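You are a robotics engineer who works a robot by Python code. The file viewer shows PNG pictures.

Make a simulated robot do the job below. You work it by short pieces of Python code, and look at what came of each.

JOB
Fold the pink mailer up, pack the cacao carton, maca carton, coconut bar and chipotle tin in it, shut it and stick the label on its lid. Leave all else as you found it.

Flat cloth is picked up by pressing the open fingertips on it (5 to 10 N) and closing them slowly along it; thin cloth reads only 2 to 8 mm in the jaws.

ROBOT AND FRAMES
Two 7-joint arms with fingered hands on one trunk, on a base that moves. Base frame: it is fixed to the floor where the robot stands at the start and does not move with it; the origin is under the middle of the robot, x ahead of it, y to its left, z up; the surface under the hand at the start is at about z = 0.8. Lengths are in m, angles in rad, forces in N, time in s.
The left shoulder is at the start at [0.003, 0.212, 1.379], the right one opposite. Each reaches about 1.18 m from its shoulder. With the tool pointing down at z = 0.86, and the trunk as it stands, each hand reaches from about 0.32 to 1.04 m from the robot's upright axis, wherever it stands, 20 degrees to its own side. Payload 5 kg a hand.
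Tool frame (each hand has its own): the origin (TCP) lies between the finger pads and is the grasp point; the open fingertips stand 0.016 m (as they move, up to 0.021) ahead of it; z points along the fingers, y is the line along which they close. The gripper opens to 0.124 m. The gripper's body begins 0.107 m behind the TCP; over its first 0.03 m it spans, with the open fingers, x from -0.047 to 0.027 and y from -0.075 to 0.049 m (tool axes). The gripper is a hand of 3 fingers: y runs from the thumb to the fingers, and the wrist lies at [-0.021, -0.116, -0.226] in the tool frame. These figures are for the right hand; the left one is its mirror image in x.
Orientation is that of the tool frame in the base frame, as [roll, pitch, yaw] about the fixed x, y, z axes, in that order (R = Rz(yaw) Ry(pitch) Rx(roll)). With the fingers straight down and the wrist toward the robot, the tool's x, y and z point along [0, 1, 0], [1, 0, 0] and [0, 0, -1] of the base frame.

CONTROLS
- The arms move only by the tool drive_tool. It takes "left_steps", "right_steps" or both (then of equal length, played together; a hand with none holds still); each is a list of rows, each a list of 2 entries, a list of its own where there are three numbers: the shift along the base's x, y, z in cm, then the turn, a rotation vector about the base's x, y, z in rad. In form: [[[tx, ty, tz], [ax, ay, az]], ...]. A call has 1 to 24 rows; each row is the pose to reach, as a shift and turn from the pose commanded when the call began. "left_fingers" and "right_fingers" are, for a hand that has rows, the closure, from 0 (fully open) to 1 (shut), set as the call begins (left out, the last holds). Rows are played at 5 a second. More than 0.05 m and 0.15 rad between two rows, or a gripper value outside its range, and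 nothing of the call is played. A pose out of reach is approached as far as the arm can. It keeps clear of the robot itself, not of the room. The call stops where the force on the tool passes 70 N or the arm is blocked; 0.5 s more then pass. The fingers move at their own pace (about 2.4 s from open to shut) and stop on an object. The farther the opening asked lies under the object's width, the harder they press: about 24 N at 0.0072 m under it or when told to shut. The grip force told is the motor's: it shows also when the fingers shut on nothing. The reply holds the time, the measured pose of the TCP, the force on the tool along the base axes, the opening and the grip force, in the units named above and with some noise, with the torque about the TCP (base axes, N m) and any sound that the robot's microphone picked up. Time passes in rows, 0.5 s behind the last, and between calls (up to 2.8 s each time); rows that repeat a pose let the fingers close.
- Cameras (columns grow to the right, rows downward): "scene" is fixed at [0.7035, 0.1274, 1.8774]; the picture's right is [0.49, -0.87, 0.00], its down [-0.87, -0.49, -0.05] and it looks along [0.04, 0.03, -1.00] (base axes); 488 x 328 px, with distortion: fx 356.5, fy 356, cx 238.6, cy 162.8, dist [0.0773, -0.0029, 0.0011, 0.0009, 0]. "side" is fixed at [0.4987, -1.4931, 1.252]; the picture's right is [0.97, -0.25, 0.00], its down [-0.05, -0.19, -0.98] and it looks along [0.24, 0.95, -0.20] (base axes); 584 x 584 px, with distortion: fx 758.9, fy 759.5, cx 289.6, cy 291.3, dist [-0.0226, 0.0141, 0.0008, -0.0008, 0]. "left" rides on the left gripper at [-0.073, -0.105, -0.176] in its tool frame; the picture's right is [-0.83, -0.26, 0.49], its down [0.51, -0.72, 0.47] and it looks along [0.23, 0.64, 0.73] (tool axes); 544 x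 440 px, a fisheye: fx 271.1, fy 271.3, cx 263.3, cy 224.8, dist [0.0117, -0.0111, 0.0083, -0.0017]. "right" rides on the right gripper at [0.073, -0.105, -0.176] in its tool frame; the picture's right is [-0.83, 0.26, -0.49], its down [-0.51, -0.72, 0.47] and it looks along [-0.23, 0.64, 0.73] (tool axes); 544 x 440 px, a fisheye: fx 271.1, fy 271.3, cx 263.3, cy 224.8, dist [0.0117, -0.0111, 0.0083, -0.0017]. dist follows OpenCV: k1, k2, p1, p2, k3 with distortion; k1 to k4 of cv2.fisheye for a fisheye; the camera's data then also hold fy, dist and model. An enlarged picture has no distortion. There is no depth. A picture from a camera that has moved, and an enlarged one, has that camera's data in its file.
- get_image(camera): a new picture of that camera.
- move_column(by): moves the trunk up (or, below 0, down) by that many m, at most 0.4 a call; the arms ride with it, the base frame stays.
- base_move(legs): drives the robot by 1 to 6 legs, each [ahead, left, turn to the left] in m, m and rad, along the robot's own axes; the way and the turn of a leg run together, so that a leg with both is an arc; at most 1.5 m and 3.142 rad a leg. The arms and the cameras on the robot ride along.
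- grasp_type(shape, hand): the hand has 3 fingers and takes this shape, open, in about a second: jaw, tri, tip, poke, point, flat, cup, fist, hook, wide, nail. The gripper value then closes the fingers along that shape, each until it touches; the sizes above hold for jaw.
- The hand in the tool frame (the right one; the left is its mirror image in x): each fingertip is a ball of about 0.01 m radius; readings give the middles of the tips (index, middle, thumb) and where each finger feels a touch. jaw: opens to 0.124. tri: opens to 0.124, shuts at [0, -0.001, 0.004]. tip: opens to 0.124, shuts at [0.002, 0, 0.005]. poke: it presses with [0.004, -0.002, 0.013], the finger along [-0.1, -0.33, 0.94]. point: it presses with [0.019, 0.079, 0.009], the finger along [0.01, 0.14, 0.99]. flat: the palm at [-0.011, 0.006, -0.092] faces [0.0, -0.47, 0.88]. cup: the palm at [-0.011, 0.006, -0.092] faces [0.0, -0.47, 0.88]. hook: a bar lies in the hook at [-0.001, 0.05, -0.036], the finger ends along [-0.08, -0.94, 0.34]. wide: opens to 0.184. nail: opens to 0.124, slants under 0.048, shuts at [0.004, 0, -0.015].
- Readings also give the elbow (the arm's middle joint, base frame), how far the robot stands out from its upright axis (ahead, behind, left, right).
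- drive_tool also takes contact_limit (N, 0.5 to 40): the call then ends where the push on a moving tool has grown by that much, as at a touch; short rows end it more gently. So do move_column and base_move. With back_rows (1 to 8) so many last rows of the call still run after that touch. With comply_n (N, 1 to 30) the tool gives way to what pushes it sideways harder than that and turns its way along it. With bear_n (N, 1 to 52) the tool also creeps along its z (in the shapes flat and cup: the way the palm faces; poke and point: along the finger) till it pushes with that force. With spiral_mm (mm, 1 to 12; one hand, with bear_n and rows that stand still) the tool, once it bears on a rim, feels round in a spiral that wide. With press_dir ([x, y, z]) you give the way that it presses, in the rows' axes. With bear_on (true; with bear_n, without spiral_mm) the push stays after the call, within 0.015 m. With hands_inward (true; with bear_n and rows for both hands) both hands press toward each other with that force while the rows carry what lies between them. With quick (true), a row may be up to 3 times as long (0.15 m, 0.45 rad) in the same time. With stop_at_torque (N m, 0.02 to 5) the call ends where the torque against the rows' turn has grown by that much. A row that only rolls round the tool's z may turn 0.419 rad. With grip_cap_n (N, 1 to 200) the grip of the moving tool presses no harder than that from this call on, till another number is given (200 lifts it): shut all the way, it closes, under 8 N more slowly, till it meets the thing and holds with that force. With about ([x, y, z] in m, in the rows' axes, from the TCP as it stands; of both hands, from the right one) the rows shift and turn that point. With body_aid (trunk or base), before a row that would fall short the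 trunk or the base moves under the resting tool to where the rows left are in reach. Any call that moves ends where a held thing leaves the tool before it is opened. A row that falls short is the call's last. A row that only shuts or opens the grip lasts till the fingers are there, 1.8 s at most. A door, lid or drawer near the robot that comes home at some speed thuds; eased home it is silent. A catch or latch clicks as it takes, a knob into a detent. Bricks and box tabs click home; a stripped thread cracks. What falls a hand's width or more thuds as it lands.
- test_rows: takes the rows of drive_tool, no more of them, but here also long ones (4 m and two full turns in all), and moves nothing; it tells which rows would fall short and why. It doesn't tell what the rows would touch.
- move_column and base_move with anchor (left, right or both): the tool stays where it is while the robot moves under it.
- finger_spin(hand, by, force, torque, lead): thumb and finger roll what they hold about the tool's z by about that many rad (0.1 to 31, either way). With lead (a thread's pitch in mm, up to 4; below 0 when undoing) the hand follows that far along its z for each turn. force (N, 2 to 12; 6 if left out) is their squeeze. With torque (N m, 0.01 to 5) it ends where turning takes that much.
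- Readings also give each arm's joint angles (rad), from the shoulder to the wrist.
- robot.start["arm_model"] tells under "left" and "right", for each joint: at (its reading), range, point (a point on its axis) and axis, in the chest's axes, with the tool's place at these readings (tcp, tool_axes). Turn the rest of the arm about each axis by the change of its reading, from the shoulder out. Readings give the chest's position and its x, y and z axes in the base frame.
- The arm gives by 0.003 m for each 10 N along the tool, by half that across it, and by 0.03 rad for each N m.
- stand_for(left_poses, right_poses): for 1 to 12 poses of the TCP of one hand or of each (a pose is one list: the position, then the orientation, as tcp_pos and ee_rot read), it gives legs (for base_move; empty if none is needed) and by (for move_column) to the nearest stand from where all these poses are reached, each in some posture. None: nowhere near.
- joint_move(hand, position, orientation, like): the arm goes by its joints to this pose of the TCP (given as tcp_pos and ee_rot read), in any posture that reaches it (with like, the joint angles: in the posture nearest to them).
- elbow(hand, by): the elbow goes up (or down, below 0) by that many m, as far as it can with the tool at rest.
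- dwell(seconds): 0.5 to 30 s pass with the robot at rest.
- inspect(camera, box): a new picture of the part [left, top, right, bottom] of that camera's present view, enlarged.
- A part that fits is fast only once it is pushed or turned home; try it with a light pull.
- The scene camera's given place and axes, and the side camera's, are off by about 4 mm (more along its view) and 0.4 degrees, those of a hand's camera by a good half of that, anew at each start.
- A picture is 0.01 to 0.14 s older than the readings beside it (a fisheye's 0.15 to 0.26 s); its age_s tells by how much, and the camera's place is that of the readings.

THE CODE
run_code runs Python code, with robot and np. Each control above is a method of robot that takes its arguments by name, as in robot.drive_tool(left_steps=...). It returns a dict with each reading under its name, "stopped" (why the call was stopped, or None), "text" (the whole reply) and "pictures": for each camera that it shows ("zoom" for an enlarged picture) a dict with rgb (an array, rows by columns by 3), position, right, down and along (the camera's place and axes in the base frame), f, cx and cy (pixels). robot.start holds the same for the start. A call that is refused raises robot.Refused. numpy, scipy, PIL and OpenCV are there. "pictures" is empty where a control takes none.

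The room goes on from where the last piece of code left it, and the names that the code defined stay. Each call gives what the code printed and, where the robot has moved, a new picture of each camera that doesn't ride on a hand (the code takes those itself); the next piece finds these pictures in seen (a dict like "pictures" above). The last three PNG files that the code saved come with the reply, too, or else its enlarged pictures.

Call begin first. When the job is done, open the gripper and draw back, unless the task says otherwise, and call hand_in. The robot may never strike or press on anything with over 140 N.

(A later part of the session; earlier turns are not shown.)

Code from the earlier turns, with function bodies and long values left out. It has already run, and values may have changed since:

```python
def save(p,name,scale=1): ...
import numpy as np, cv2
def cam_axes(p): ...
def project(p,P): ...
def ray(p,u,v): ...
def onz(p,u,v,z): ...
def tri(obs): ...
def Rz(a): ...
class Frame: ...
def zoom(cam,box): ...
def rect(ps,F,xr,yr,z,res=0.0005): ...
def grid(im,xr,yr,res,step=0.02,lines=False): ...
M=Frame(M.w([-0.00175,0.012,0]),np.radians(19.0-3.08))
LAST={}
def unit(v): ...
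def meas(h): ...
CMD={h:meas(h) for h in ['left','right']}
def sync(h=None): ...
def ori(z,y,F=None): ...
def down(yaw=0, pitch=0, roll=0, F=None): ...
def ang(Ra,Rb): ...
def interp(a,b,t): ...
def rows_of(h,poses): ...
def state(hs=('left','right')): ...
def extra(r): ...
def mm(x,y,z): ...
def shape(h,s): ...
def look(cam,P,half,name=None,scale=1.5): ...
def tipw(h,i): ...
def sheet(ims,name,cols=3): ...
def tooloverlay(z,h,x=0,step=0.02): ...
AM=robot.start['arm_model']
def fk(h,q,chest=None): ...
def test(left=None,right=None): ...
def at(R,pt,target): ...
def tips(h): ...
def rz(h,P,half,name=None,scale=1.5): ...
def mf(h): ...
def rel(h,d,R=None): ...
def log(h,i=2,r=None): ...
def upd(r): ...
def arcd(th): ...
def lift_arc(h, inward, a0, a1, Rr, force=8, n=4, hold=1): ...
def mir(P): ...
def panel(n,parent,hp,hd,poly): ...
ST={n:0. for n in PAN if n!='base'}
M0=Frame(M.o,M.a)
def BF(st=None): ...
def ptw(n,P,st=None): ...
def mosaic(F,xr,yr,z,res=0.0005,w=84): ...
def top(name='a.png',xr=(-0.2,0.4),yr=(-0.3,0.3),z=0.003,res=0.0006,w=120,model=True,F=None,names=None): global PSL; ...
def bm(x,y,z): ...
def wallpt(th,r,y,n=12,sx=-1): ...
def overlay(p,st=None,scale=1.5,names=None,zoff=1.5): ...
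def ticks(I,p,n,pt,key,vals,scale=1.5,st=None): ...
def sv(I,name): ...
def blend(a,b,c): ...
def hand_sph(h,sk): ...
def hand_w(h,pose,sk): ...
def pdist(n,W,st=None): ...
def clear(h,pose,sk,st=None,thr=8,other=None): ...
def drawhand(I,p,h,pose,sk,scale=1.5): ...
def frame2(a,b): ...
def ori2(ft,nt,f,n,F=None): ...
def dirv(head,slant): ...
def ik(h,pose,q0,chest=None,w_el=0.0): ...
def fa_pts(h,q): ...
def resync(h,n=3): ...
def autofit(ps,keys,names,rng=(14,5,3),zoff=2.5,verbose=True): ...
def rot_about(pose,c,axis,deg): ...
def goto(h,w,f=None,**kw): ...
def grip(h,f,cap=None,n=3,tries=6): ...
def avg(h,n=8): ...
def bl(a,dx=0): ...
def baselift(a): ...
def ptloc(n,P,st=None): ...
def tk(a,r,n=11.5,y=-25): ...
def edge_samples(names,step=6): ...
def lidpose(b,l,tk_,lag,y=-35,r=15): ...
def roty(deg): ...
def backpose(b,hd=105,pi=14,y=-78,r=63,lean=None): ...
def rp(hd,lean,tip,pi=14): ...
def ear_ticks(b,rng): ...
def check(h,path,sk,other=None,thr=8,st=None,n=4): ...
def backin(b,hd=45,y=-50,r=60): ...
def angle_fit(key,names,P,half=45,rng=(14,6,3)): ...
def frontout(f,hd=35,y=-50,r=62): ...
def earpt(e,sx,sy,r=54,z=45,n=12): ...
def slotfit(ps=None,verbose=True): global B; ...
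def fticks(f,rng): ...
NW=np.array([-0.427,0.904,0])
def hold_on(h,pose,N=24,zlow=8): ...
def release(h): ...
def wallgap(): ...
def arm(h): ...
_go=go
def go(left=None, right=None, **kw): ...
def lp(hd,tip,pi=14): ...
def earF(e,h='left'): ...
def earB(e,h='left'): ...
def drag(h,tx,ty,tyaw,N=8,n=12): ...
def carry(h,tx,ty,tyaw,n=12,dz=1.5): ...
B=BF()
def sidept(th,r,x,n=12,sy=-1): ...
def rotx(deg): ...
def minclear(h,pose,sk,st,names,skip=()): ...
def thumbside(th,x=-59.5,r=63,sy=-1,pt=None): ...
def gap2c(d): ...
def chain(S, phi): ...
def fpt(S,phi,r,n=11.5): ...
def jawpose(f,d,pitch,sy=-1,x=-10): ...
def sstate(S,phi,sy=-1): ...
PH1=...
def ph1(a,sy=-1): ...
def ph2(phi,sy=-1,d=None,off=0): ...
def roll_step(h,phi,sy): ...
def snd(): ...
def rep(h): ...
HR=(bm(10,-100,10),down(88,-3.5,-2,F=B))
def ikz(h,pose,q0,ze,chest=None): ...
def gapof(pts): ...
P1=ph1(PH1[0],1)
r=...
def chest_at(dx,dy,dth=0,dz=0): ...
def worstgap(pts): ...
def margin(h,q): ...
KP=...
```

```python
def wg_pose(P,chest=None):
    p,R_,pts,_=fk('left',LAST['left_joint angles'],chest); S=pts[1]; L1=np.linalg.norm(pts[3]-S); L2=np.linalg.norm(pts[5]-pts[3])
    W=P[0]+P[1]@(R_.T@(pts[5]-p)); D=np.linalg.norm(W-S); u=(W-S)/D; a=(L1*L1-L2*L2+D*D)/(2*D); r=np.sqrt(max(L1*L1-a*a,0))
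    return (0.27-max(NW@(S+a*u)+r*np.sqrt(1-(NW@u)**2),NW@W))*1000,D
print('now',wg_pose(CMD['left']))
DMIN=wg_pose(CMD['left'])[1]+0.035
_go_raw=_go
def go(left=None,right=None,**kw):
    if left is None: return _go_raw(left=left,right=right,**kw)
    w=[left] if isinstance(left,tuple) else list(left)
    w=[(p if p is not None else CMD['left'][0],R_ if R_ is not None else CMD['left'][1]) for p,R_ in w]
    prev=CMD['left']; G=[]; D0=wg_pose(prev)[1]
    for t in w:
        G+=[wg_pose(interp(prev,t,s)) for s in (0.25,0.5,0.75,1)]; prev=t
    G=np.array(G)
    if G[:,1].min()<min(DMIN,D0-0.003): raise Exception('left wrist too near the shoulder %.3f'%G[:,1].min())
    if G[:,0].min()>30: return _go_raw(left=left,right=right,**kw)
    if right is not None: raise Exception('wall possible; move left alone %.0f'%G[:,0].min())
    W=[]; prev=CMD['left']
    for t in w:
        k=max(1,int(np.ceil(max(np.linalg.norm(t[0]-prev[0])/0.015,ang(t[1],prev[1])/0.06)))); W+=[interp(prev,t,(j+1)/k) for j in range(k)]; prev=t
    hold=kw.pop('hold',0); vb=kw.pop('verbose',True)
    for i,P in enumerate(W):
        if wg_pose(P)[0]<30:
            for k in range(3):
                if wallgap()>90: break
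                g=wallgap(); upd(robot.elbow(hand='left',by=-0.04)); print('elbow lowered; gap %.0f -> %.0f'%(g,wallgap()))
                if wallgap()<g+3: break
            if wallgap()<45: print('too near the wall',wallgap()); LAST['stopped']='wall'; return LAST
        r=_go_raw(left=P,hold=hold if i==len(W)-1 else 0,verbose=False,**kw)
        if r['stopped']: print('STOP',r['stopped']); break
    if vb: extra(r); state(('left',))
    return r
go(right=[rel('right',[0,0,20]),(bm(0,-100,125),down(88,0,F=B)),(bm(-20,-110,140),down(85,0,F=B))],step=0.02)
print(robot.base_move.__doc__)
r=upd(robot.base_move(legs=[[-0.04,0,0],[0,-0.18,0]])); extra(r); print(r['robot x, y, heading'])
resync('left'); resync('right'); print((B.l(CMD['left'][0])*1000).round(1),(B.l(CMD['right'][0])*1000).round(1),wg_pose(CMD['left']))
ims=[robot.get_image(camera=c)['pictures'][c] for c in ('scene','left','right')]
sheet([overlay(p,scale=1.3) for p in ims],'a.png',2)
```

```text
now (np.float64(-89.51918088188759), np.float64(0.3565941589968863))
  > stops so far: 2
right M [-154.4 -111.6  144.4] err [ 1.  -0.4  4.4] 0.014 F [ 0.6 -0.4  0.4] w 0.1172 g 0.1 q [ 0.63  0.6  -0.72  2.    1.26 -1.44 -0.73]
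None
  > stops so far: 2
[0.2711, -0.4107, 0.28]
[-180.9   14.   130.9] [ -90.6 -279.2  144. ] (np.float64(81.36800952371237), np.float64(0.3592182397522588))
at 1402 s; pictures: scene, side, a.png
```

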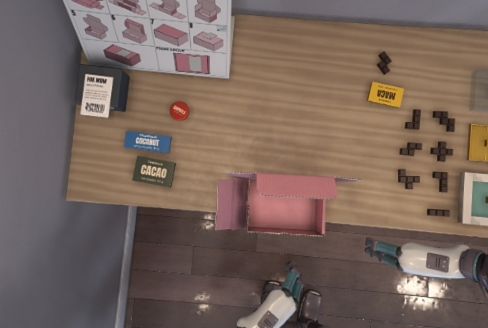

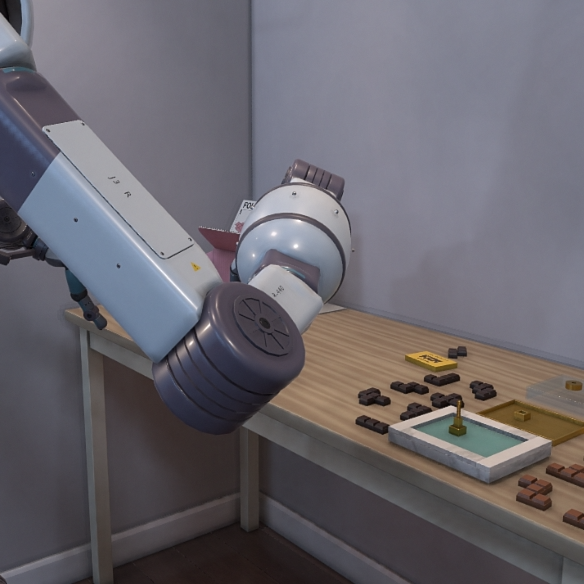

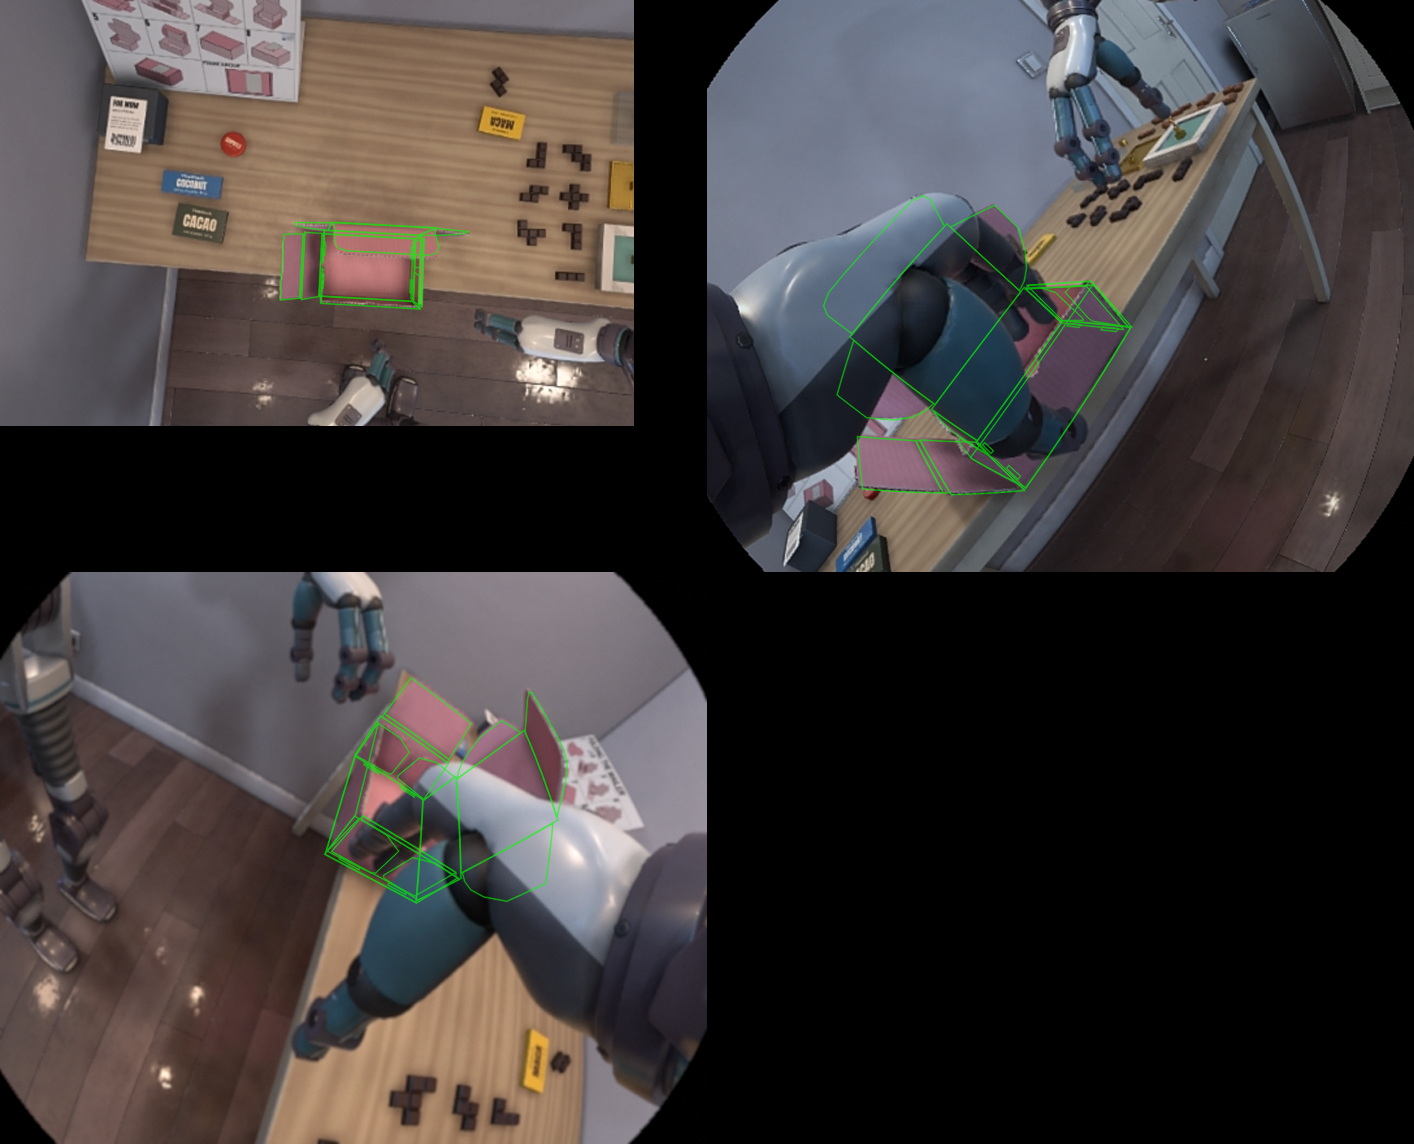

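```python
pathL=[(bm(-170,120,131),CMD['left'][1]),(bm(-150,240,140),down(-55,20,F=B)),(bm(-90,285,140),down(-80,25,F=B)),(bm(-10,290,130),down(-90,35,F=B)),(P1[0]+B.wv([0,0.03,0.012]),P1[1])]
print([np.round(wg_pose(P),2).tolist() for P in pathL]); test(left=pathL+[ph1(a,1) for a in PH1]+[ph2(p,1)[0] for p in (110,150,168)])
check('left',pathL+[P1],blend('jaw0','jaw1',0.5))
for P in pathL:
    r=go(left=P,verbose=False); state(('left',)); print(wallgap(),LAST['left_elbow'])
    if r['stopped']: break
if not r['stopped']:
    resync('right'); pathR=[(bm(-40,-170,140),down(84,0,F=B)),(bm(10,-100,120),HR[1])]
    check('right',pathR,'jaw0'); go(right=pathR); hold_on('right',HR,N=28); resync('left')
ims=[robot.get_image(camera=c)['pictures'][c] for c in ('left','right')]
sheet([overlay(p,scale=1.3) for p in ims],'a.png',2)
```

```text
[[68.66, 0.4], [70.15, 0.53], [72.35, 0.67], [76.33, 0.78], [82.52, 0.81]]
every row is in reach
left fingertips at the last pose, as now bent (base frame): [[0.662, 0.023, 0.838], [0.683, 0.033, 0.838], [0.632, 0.1, 0.841]]
clear: [[], [], [], [], [], []]
left M [-346.4   87.   134.4] err [-1.6 -0.6  3.4] 0.010 F [-0.5  0.  -0.2] w 0.0622 g 0.0 q [-0.72  0.53  0.46  2.4   1.16 -0.67 -0.69]
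253.24185718163272 [-0.1237, -0.0422, 1.0835]
left M [-346.8  209.4  144. ] err [0.2 0.2 4. ] 0.015 F [0.9 0.2 0.4] w 0.0622 g 0.1 q [-0.74  0.77  0.68  2.1   1.85 -0.94 -1.13]
166.6279130466183 [-0.1022, 0.0676, 1.145]
left M [-296.6  264.5  144.6] err [-0.3  0.1  4.6] 0.008 F [0.5 0.5 0. ] w 0.0622 g 0.1 q [-0.41  0.99  0.46  1.69  2.15 -1.35 -1.54]
107.08913835315666 [0.0077, 0.1575, 1.1503]
left M [-217.5  283.9  134.5] err [ 1.  -0.   4.5] 0.010 F [ 0.7 -1.  -0.5] w 0.0622 g 0.0 q [ 0.09  1.01  0.05  1.29  2.28 -1.61 -1.72]
77.06088990361022 [0.1307, 0.1896, 1.1253]
left M [-213.8  260.9   99.8] err [ 0.7 -1.5  5.6] 0.016 F [ 0.5 -0.   1.2] w 0.0622 g 0.0 q [ 0.15  0.9   0.02  1.17  2.31 -1.69 -1.8 ]
83.59735513576348 [0.1532, 0.1685, 1.0855]
clear: [[], []]
  > stops so far: 2
right M [-123.4  -95.4  128.9] err [4.2 0.5 8.9] 0.012 F [-0.1  0.3 -0.2] w 0.1172 g 0.1 q [ 0.83  0.22 -0.93  1.66  1.07 -1.43 -0.69]
right tips M [[-142.2, -25.2, 13.7], [-119.0, -21.4, 14.2], [-113.5, -164.7, 15.1]]
[None, [-0.0089, 0.0745, 0.0159], None]
at 1432 s; pictures: scene, side, a.png
```

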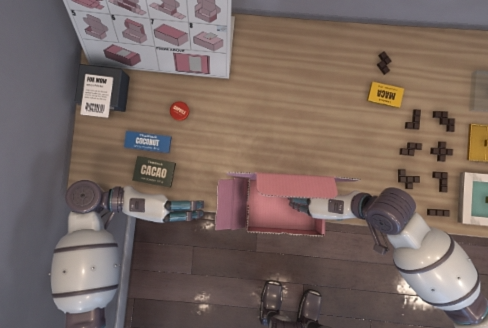

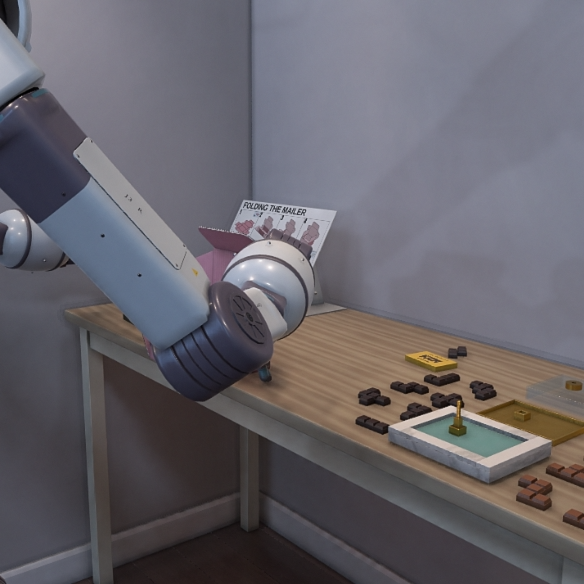

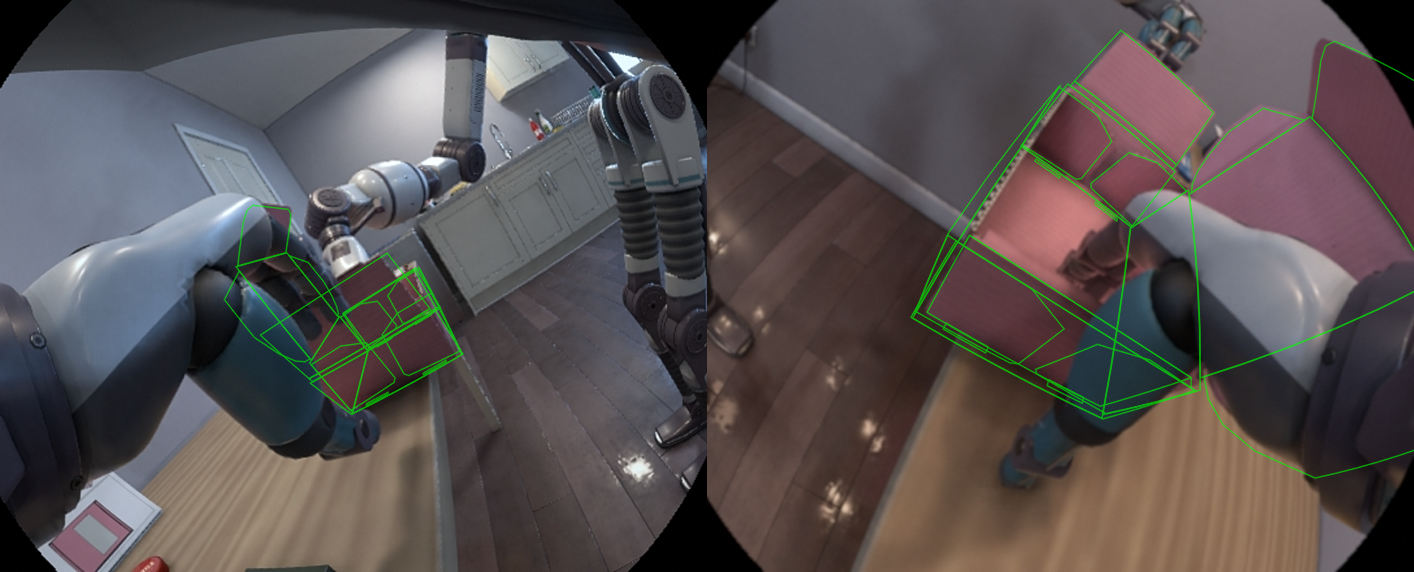

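```python
print('right elbow',LAST['right_elbow'],LAST.get('right_still pressing with'))
goto('left',P1)
for a in PH1[1:]:
    r=go(left=ph1(a,1),step=0.006,astep=0.05,hold=2,verbose=False)
    print(a,'F',B.lv(LAST.get('left_mean force',LAST['left_wrist_force'])).round(1),'err',(B.lv(meas('left')[0]-CMD['left'][0])*1000).round(1),LAST.get('left_touch'),r['stopped'] or ''); snd()
    ST.update(sstate(a[0],a[1],1))
    if r['stopped'] or np.linalg.norm(mf('left'))>12: break
ims=[robot.get_image(camera=c)['pictures'][c] for c in ('left','right')]+[look('scene',bm(0,100,40),50)]
sheet([overlay(p,scale=1.3) for p in ims],'a.png',2); print(wallgap())
```

```text
right elbow [0.6303, -0.607, 1.0108] 28
(62, 0, 58, 42) F [-0.3 -0.1  0.4] err [-1.1 -1.6  1.2] None 
(72, 8, 58, 40) F [0.1 0.2 0.3] err [-1.8 -0.7  0.4] None 
(82, 16, 58, 37) F [-0.1  0.5  0.5] err [-2.3  0.2  1.8] [None, [0.0161, 0.0619, 0.0012], None] 
(90, 26, 58, 34) F [ 0.6  1.6 -0.1] err [-0.9 -0.6  0.1] [[-0.0126, 0.041, 0.0153], None, None] 
(90, 40, 58, 31) F [0.2 1.7 0.4] err [-1.1 -1.9  1.4] [[-0.0133, 0.043, 0.0161], None, None] 
(90, 55, 58, 28) F [0.4 1.2 1.3] err [-0.8 -0.6  0.3] [[-0.0135, 0.0428, 0.0166], None, None] 
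(90, 70, 58, 25) F [-0.4  0.9  1.2] err [-1.3  0.8  0.7] [[-0.013, 0.0432, 0.0153], [0.0104, 0.0387, 0.0161], None] 
(90, 82, 58, 22) F [0.2 0.5 1.1] err [-0.5  0.2  0.9] [None, [0.0124, 0.0377, 0.0156], None] 
179.48984982585696
at 1454 s; pictures: scene, side, a.png
```

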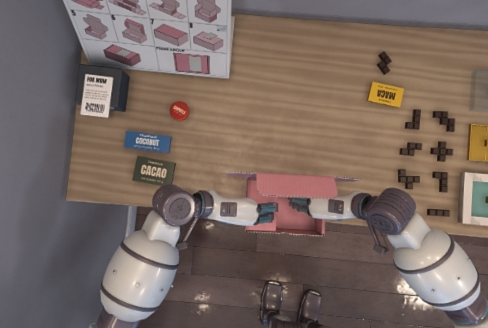

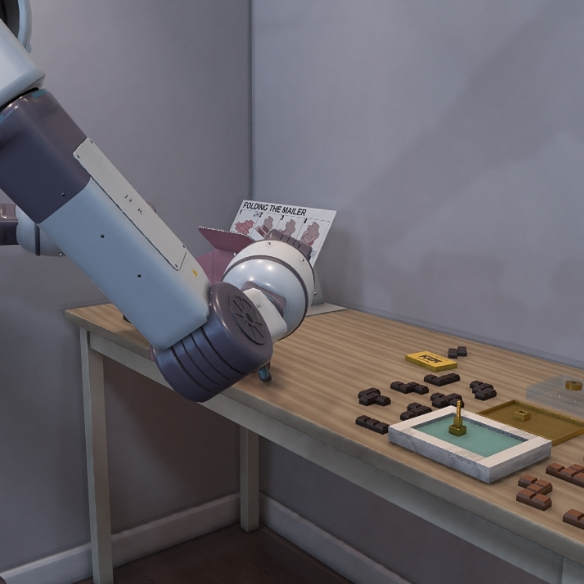

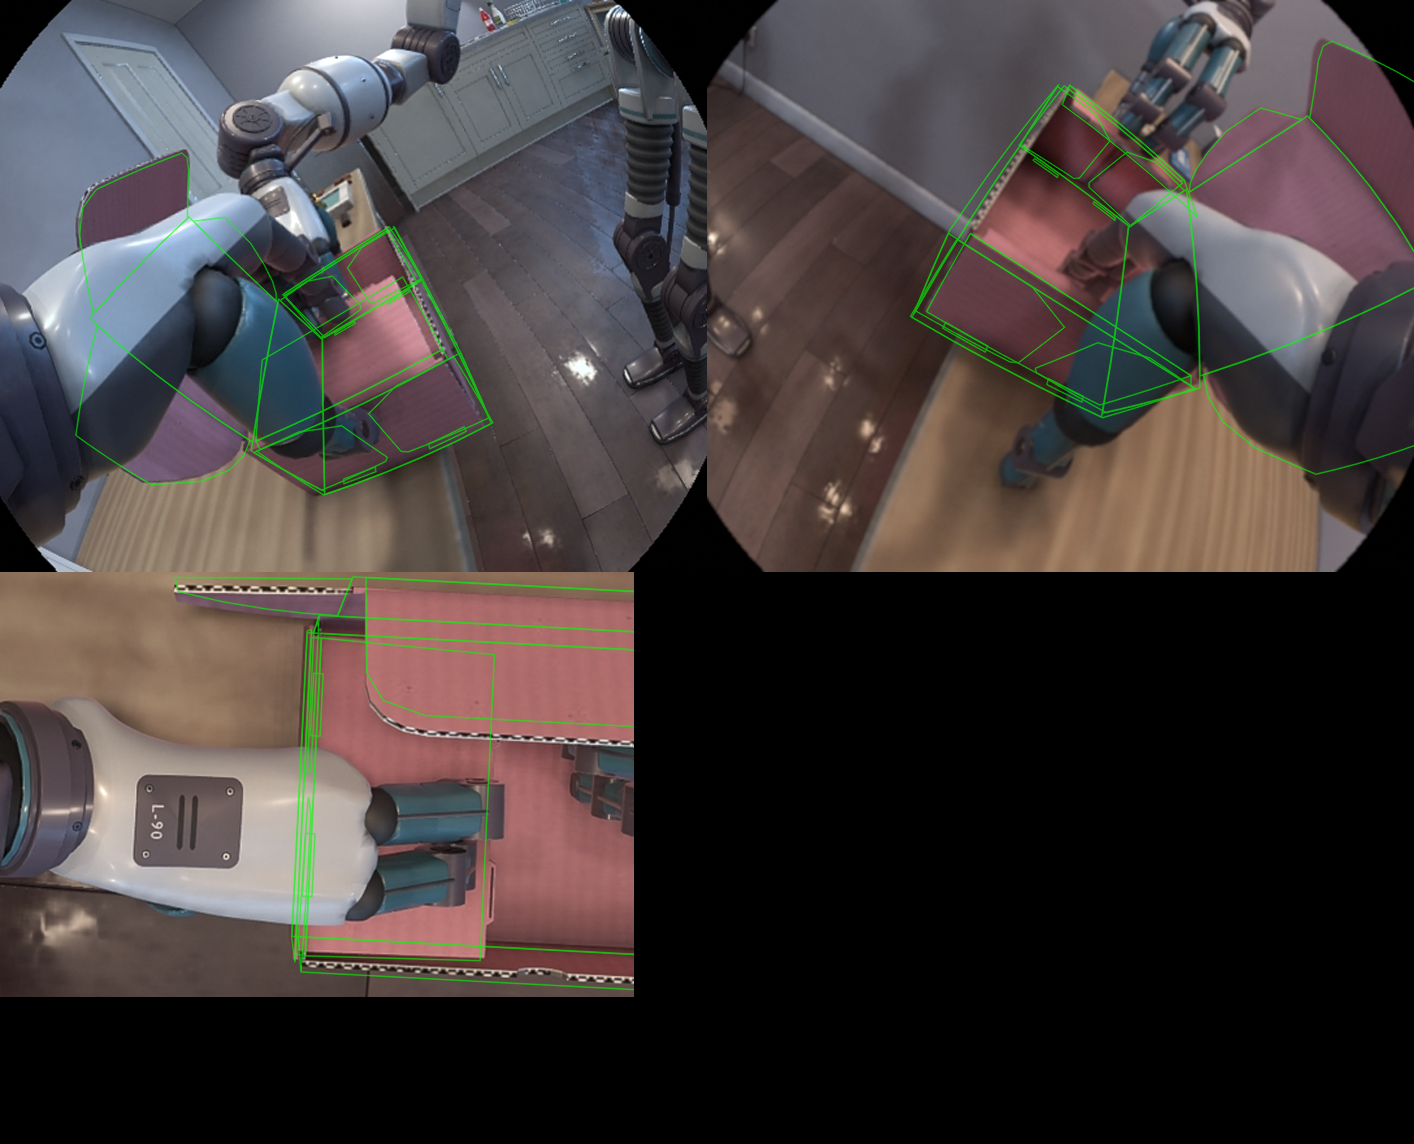

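```python
for phi in (92,101,110,120,130,140,150,160,168):
    roll_step('left',phi,1)
    if LAST['stopped'] or np.linalg.norm(mf('left'))>14: print('halt',LAST['stopped']); break
ims=[robot.get_image(camera=c)['pictures'][c] for c in ('left',)]+[look('right',bm(-10,95,25),70)]
sheet([overlay(ims[0],scale=1.3),cv2.resize(np.asarray(ims[1]['rgb']).astype(np.uint8),None,fx=1.3,fy=1.3)],'a.png',2); rep('left')
```

```text
92 d 83/82 thumb [-10.6 122.8  67.7] F [ 0.2 -0.4  1.2] g 0.1 [None, [0.013, 0.0385, 0.0155], None]
101 d 81/80 thumb [ -9.2 122.9  67.5] F [0.1 0.1 0.9] g 0.0 [None, [0.0143, 0.0383, 0.0155], None]
110 d 79/78 thumb [-12.  123.3  63.8] F [0.2 0.1 1.2] g 0.1 [None, [0.0152, 0.0363, 0.0161], None]
120 d 73/75 thumb [-11.1 121.1  59.5] F [0.  0.8 0.9] g 0.7 [None, [0.0165, 0.034, 0.0163], [-0.0001, -0.0267, 0.0033]]
130 d 74/70 thumb [ -3.6 125.1  67.9] F [ 0.1 -0.5  0.8] g 0.1 [None, [0.0101, 0.0341, 0.0161], None]
140 d 59/64 thumb [ -4.6 120.4  63. ] F [0.4 1.4 0.5] g 4.2 [[-0.0121, 0.0257, 0.0137], [0.0146, 0.0264, 0.0143], [-0.0006, -0.0223, 0.0038]]
150 d 63/57 thumb [ -4.1 124.1  59.1] F [-0.2 -0.9  1.2] g 0.0 [None, [0.0174, 0.0285, 0.0162], None]
160 d 46/48 thumb [ -5.6 120.4  45.3] F [ 0.  -0.3  0.4] g 12.8 [[-0.0101, 0.0176, 0.0076], None, [-0.001, -0.0142, 0.0021]]
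168 d 38/42 thumb [ -5.  116.   43.9] F [-0.4 -2.5  0. ] g 7.8 [[-0.0096, 0.0141, 0.0069], [0.0139, 0.0124, 0.0069], [0.0003, -0.0081, 0.002]]
0.0235 7.8 F [-0.4 -2.5  0. ] T [-0.04  0.01  0.  ] [[-12.6, 77.2, 40.9], [-5.0, 116.0, 43.9]]
at 1487 s; pictures: scene, side, a.png
```

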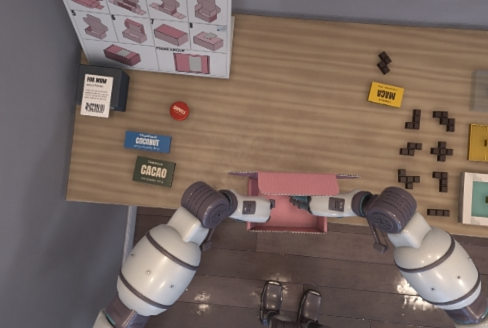

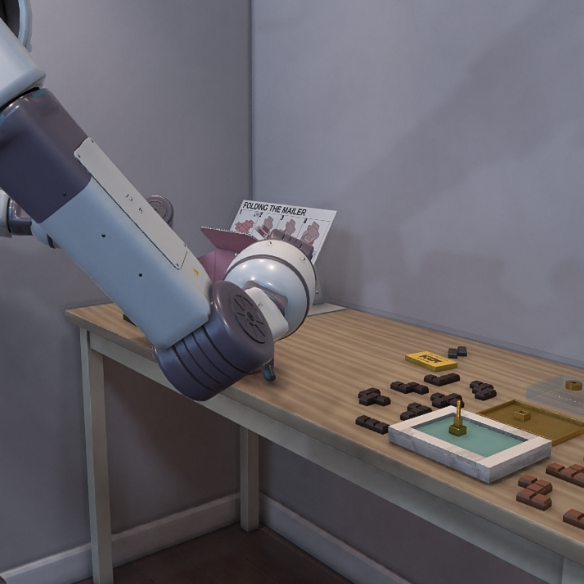

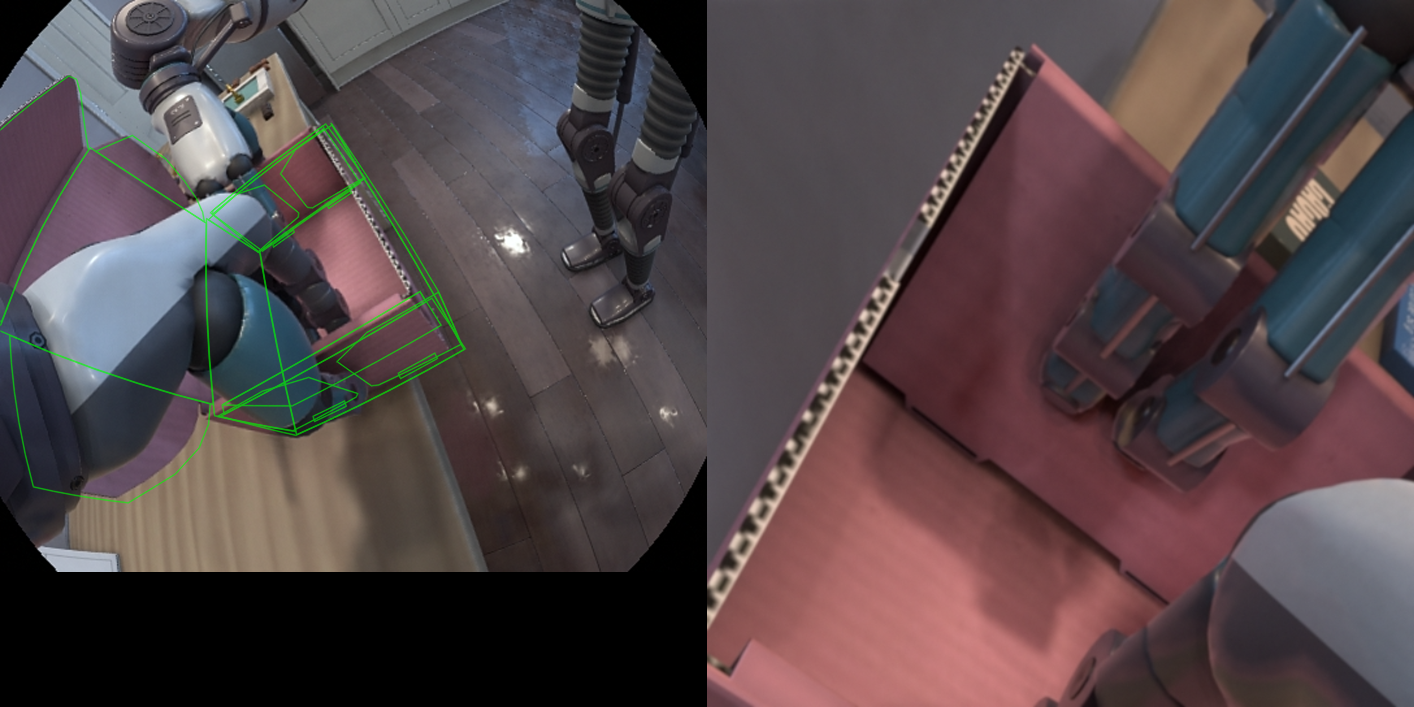

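```python
print(LAST.get('right_still pressing with'),(B.l(tipw('right',1))*1000).round(1),LAST['chest position'])
ps=mosaic(B,(-0.09,0.10),(-0.18,0.18),0.05,w=90)
sheet([overlay(p,scale=1.5,names=['F','B','SR','TR','IR','SL','TL','lid','dL','dR','tuck']) for p in ps],'a.png',2)
```

```text
28 [ 41.9 -31.6  12. ] [0.2501, -0.4178, 1.3828]
at 1490 s; pictures: a.png
```

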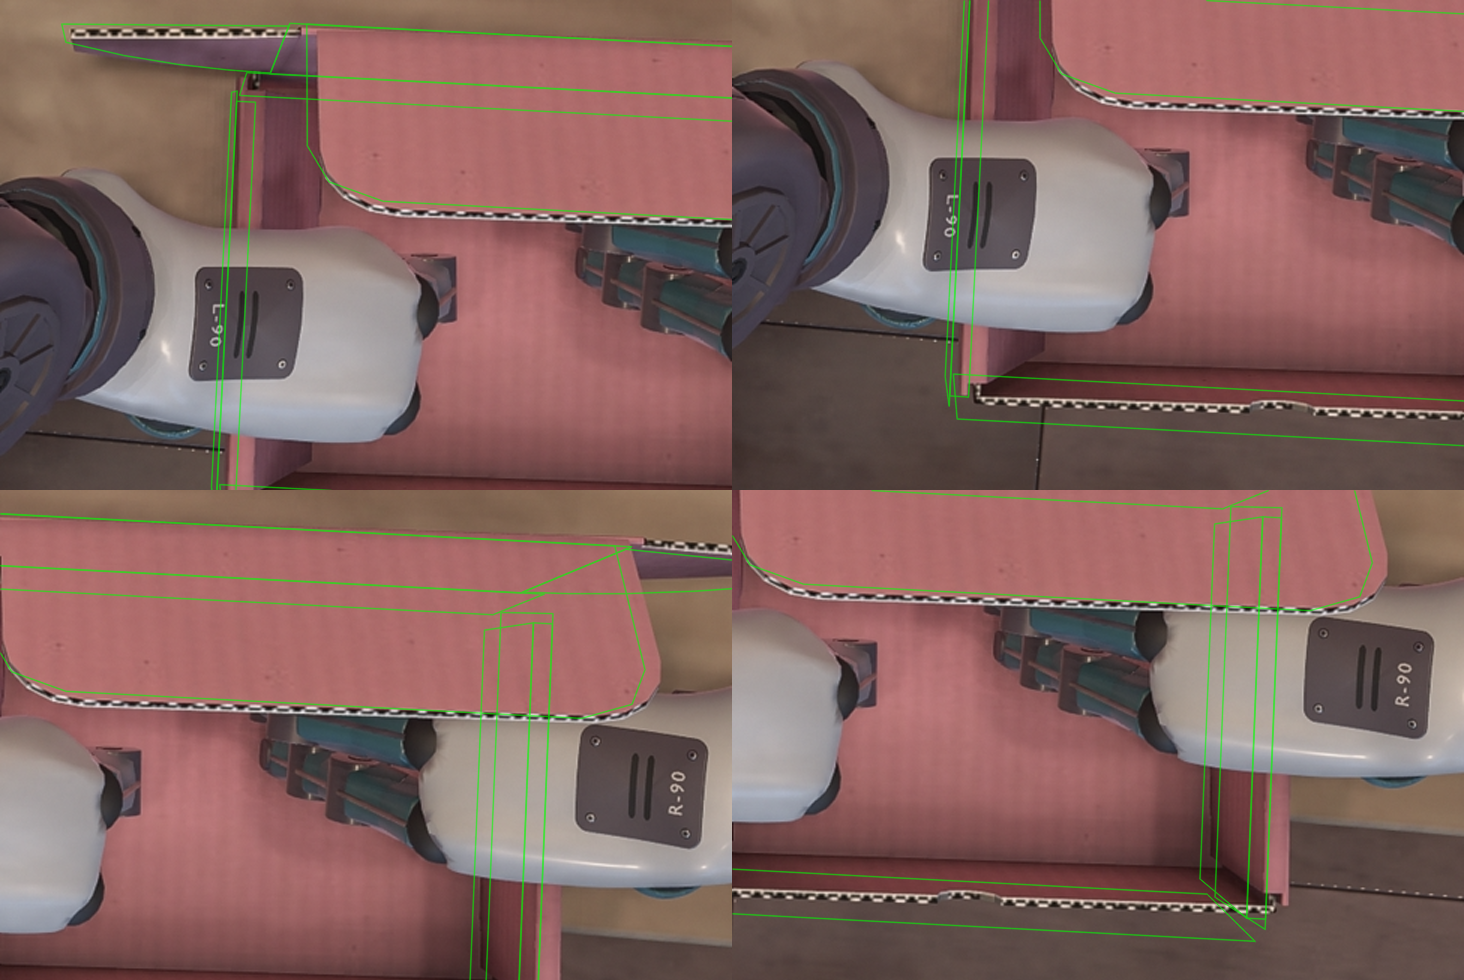

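```python
def nudge(dx=0,dy=0,dyaw=0):
    global B
    o=M0.l(BF().w([dx/1000,dy/1000,0]))*1000; ST.update(x=float(o[0]),y=float(o[1]),yaw=ST['yaw']+dyaw); B=BF()
nudge(4.5,-4.3,0.9); ST.update(F=89,B=88.5)
sheet([overlay(p,scale=1.5,names=['F','B','SR','TR','IR','SL','TL','lid','dL','dR','tuck']) for p in ps],'a.png',2)
resync('left'); print((B.l(CMD['left'][0])*1000).round(1)); rep('left')
go(left=(bm(-10,103.5,36),down(-90,-1,F=B)),step=0.002,verbose=False); rep('left')
go(left=(None,None),lf=1.0,hold=8,verbose=False,grip_cap_n=200); rep('left')
go(left=(None,None),hold=5,verbose=False); rep('left')
```

```text
[ -7.3 101.3  46.5]
0.0202 0.0 F [-0.  -4.4  0.4] T [-0.03  0.    0.03] [[-15.2, 81.0, 41.3], [-8.0, 122.9, 42.6]]
0.0208 0.1 F [ 0.3 -3.   0.6] T [-0.03 -0.01  0.  ] [[-12.6, 83.3, 43.8], [-6.1, 123.4, 44.3]]
0.0168 24.1 F [1.6 0.4 2. ] T [-0.16  0.02  0.02] [[-16.4, 83.9, 43.0], [-7.8, 119.3, 45.5]]
0.0168 23.4 F [2.1 1.7 2.3] T [-0.14  0.04 -0.01] [[-16.3, 83.9, 43.0], [-7.8, 119.4, 45.5]]
at 1500 s; pictures: scene, side, a.png
```

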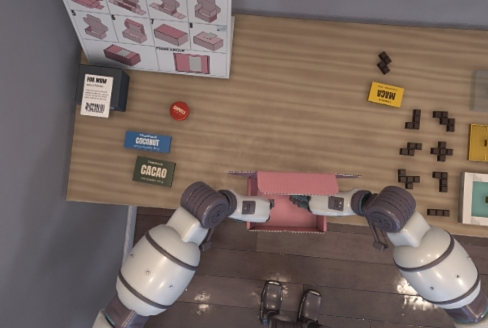

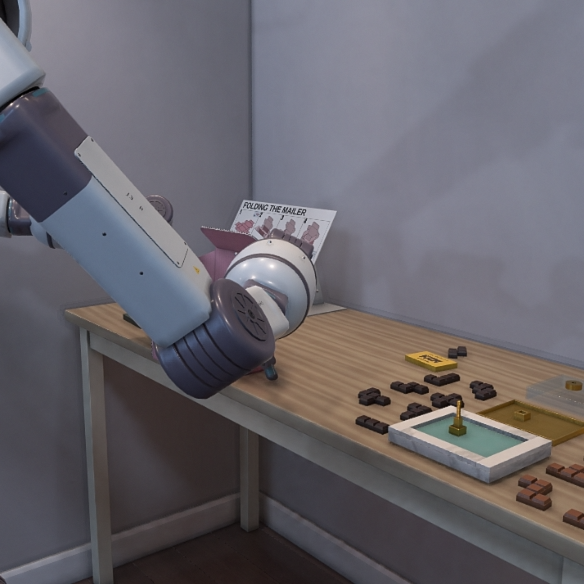

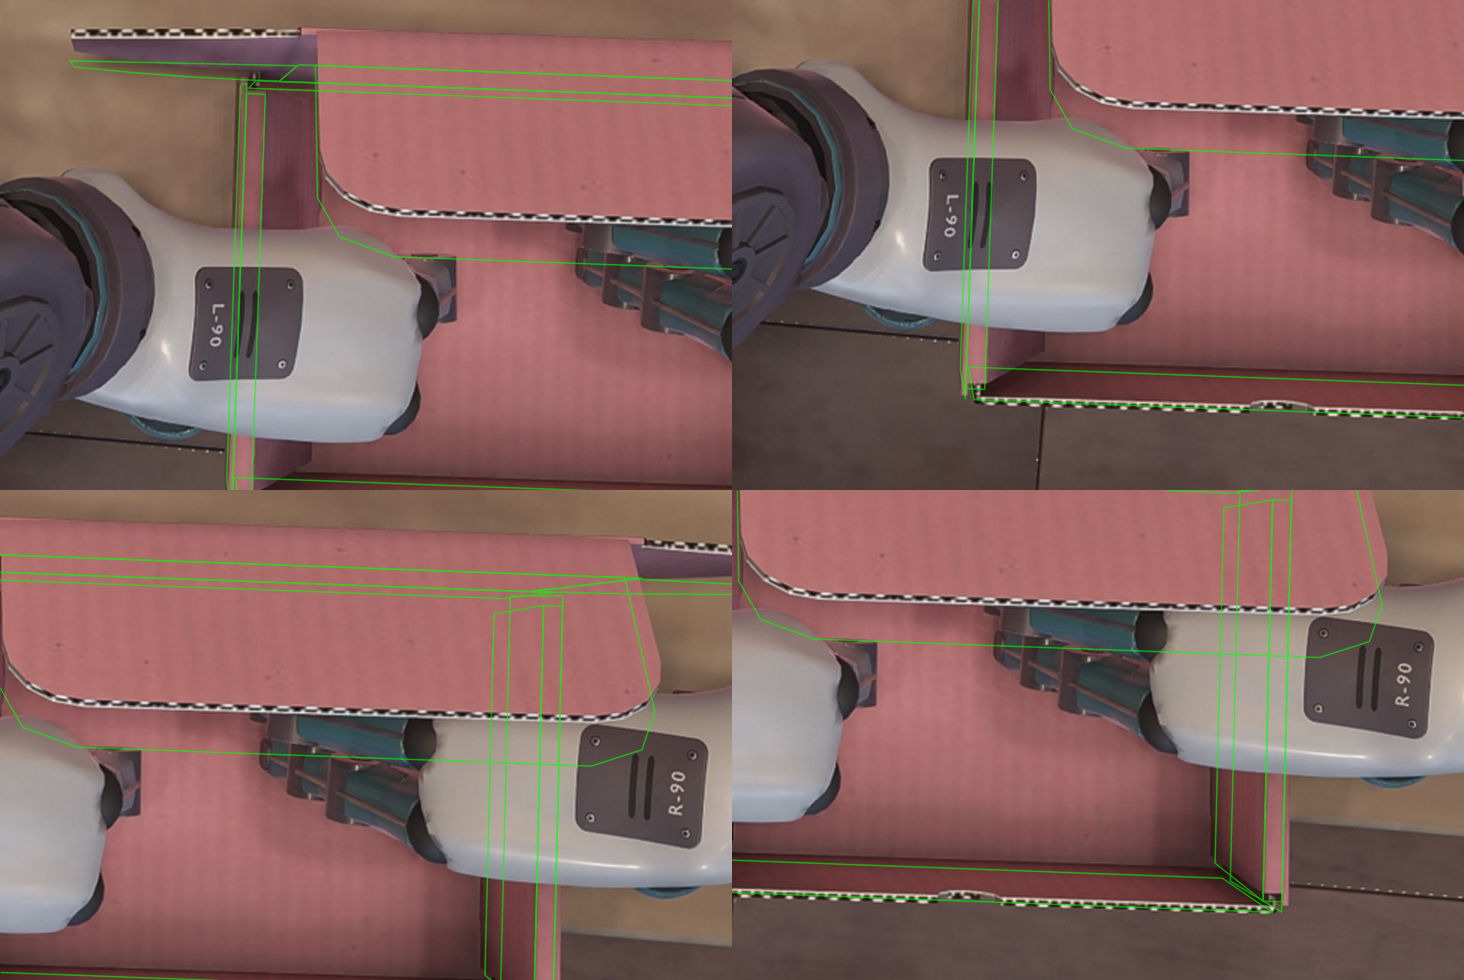

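```python
ST.update(B=85.5,F=88)
resync('left'); print((B.l(CMD['left'][0])*1000).round(1),LAST['chest position'],LAST['chest axes'][0],(B.l(tipw('right',1))*1000).round(1))
ax=CMD['left'][1][:,0]
print(B.lv(ax).round(2))
for k in range(3):
    c=tipw('left',2); P=rot_about(CMD['left'],c,B.wv([1,0,0]),-3)
    Fy=B.lv(LAST.get('left_mean force',LAST['left_wrist_force']))[1]
    P=(P[0]+B.wv([0,np.clip(Fy*0.0002,-0.001,0.001),0]),P[1])
    go(left=P,hold=4,astep=0.02,verbose=False); rep('left')
    if LAST['left_grip_width']<0.0115: break
```

```text
[ -7.9 102.2  47.8] [0.2486, -0.4169, 1.3816] [0.9553, 0.2764, -0.1044] [ 43.1 -24.7  14.7]
[ 1.   -0.01  0.02]
0.012 24.1 F [  0.7   1.2 -10.8] T [ 0.04 -0.03  0.05] [[-13.0, 91.6, 48.5], [-6.0, 115.8, 49.6]]
0.0119 24.2 F [  0.5   2.8 -11.6] T [ 0.04 -0.04  0.05] [[-10.8, 90.7, 49.7], [-3.7, 114.9, 49.6]]
0.0116 23.9 F [  0.7   2.6 -11.7] T [ 0.12 -0.06  0.05] [[-11.9, 91.2, 51.1], [-4.9, 115.3, 49.5]]
at 1511 s; pictures: scene, side
```

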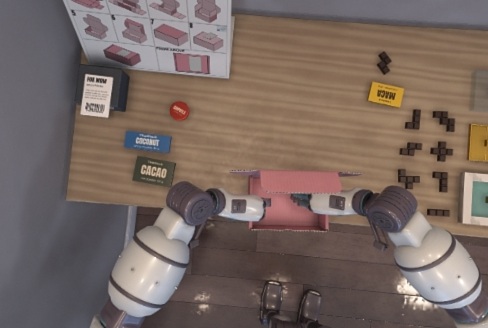

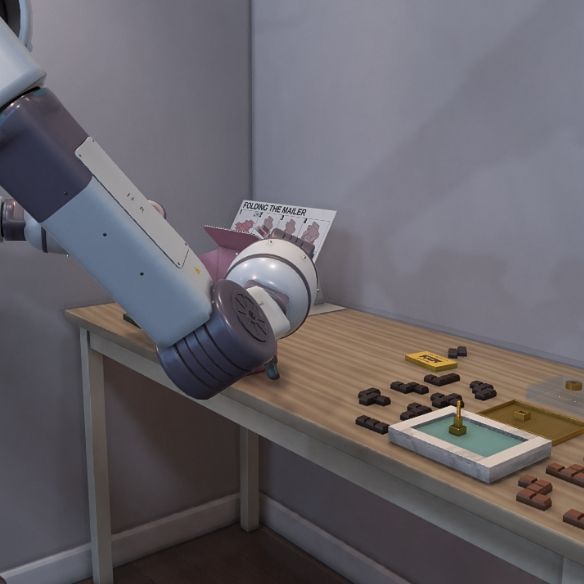

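```python
def Fb(h): return B.lv(LAST.get(h+'_mean force',LAST[h+'_wrist_force']))
for k in range(5):
    F=Fb('left')
    if F[2]>-2: break
    go(left=(CMD['left'][0]+B.wv([0,np.clip(F[1]*0.0002,-0.001,0.001),-0.002]),None),hold=3,verbose=False); rep('left')
for k in range(4):
    c=tipw('left',2); P=rot_about(CMD['left'],c,B.wv([1,0,0]),3); F=Fb('left')
    P=(P[0]+B.wv([0,np.clip(F[1]*0.0002,-0.001,0.001),np.clip((F[2]-4)*0.0002,-0.001,0.001)]),P[1])
    go(left=P,hold=4,astep=0.02,verbose=False); rep('left')
z=look('right',bm(-10,95,15),60); save(z,'a.png',1.5)
```

```text
0.0116 23.9 F [  0.2   3.5 -11.1] T [ 0.1  -0.05  0.02] [[-11.5, 91.3, 50.5], [-4.5, 115.5, 48.9]]
0.0102 24.0 F [ -0.    3.2 -10.6] T [ 0.08 -0.02  0.02] [[-12.1, 93.6, 47.1], [-3.2, 118.6, 45.5]]
0.0102 24.3 F [ 0.1  1.7 -5. ] T [ 0.02 -0.01  0.05] [[-12.2, 93.9, 46.7], [-3.3, 118.9, 45.1]]
0.0101 24.0 F [ 1.7 -0.   0.8] T [-0.   -0.02  0.04] [[-11.0, 92.5, 46.7], [-3.2, 116.4, 45.4]]
0.0102 23.8 F [ 3.  -0.1  5. ] T [ 0.01 -0.02  0.03] [[-11.1, 92.6, 45.8], [-3.3, 116.5, 45.7]]
0.0095 23.7 F [ 2.7 -2.8  4.3] T [-0.05 -0.02  0.05] [[-11.2, 92.8, 45.2], [-1.9, 115.8, 45.7]]
0.0096 24.0 F [ 2.8 -3.1  4.2] T [-0.13  0.01  0.04] [[-11.2, 92.8, 44.6], [-1.9, 115.7, 46.2]]
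0.0101 24.3 F [ 3.  -1.9  6.3] T [-0.1  -0.03  0.04] [[-11.6, 92.6, 42.3], [-2.8, 116.2, 45.1]]
at 1527 s; pictures: scene, side, a.png
```

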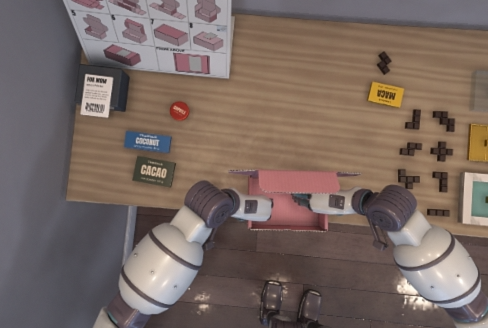

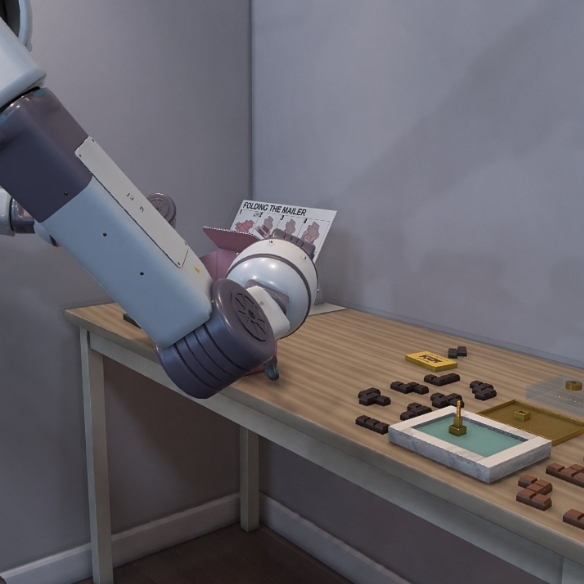

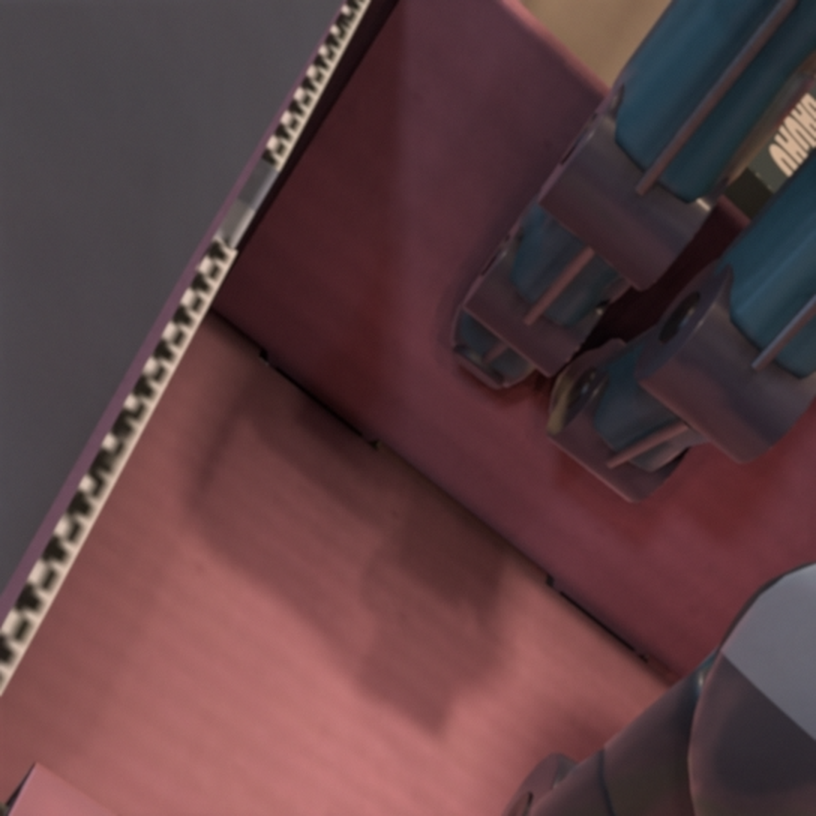

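```python
SOUNDS=[]
def upd(r):
    LAST.clear(); LAST.update({k:v for k,v in r.items() if k!='pictures'})
    for l in r['text'].split('\n'):
        if any(k in l for k in('click','sound','heard','crack','thud','leant')): print('   !!',r.get('time_s'),l); SOUNDS.append((r.get('time_s'),l))
    return r
def snd(): pass
for k in range(3):
    c=tipw('left',2); P=rot_about(CMD['left'],c,B.wv([1,0,0]),2.5); F=Fb('left')
    P=(P[0]+B.wv([np.clip(F[0]*0.0002,-0.001,0.001),np.clip(F[1]*0.0002,-0.001,0.001),np.clip((F[2]-10)*0.0002,-0.001,0.001)]),P[1])
    go(left=P,hold=4,astep=0.02,verbose=False); rep('left')
z=look('right',bm(-38,100,3),22); z2=look('right',bm(38,100,3),22); z3=look('left',bm(-38,-100,3),22); z4=look('left',bm(-10,-100,20),60)
sheet([z,z2,z3,z4],'a.png',2)
```

```text
!! 1531.2 heard: click, click
0.0098 24.2 F [-0.2 -2.1  8.5] T [-0.09  0.05  0.  ] [[-11.1, 92.7, 42.3], [-3.2, 116.6, 45.7]]
0.0097 24.2 F [-0.9 -2.6  8.1] T [-0.17  0.03  0.  ] [[-9.9, 92.6, 42.3], [-3.5, 116.6, 46.2]]
0.0097 23.5 F [ 0.6 -2.3 11.3] T [-0.2   0.03 -0.01] [[-12.2, 90.8, 42.0], [-3.8, 114.0, 46.9]]
at 1540 s; pictures: scene, side, a.png
```

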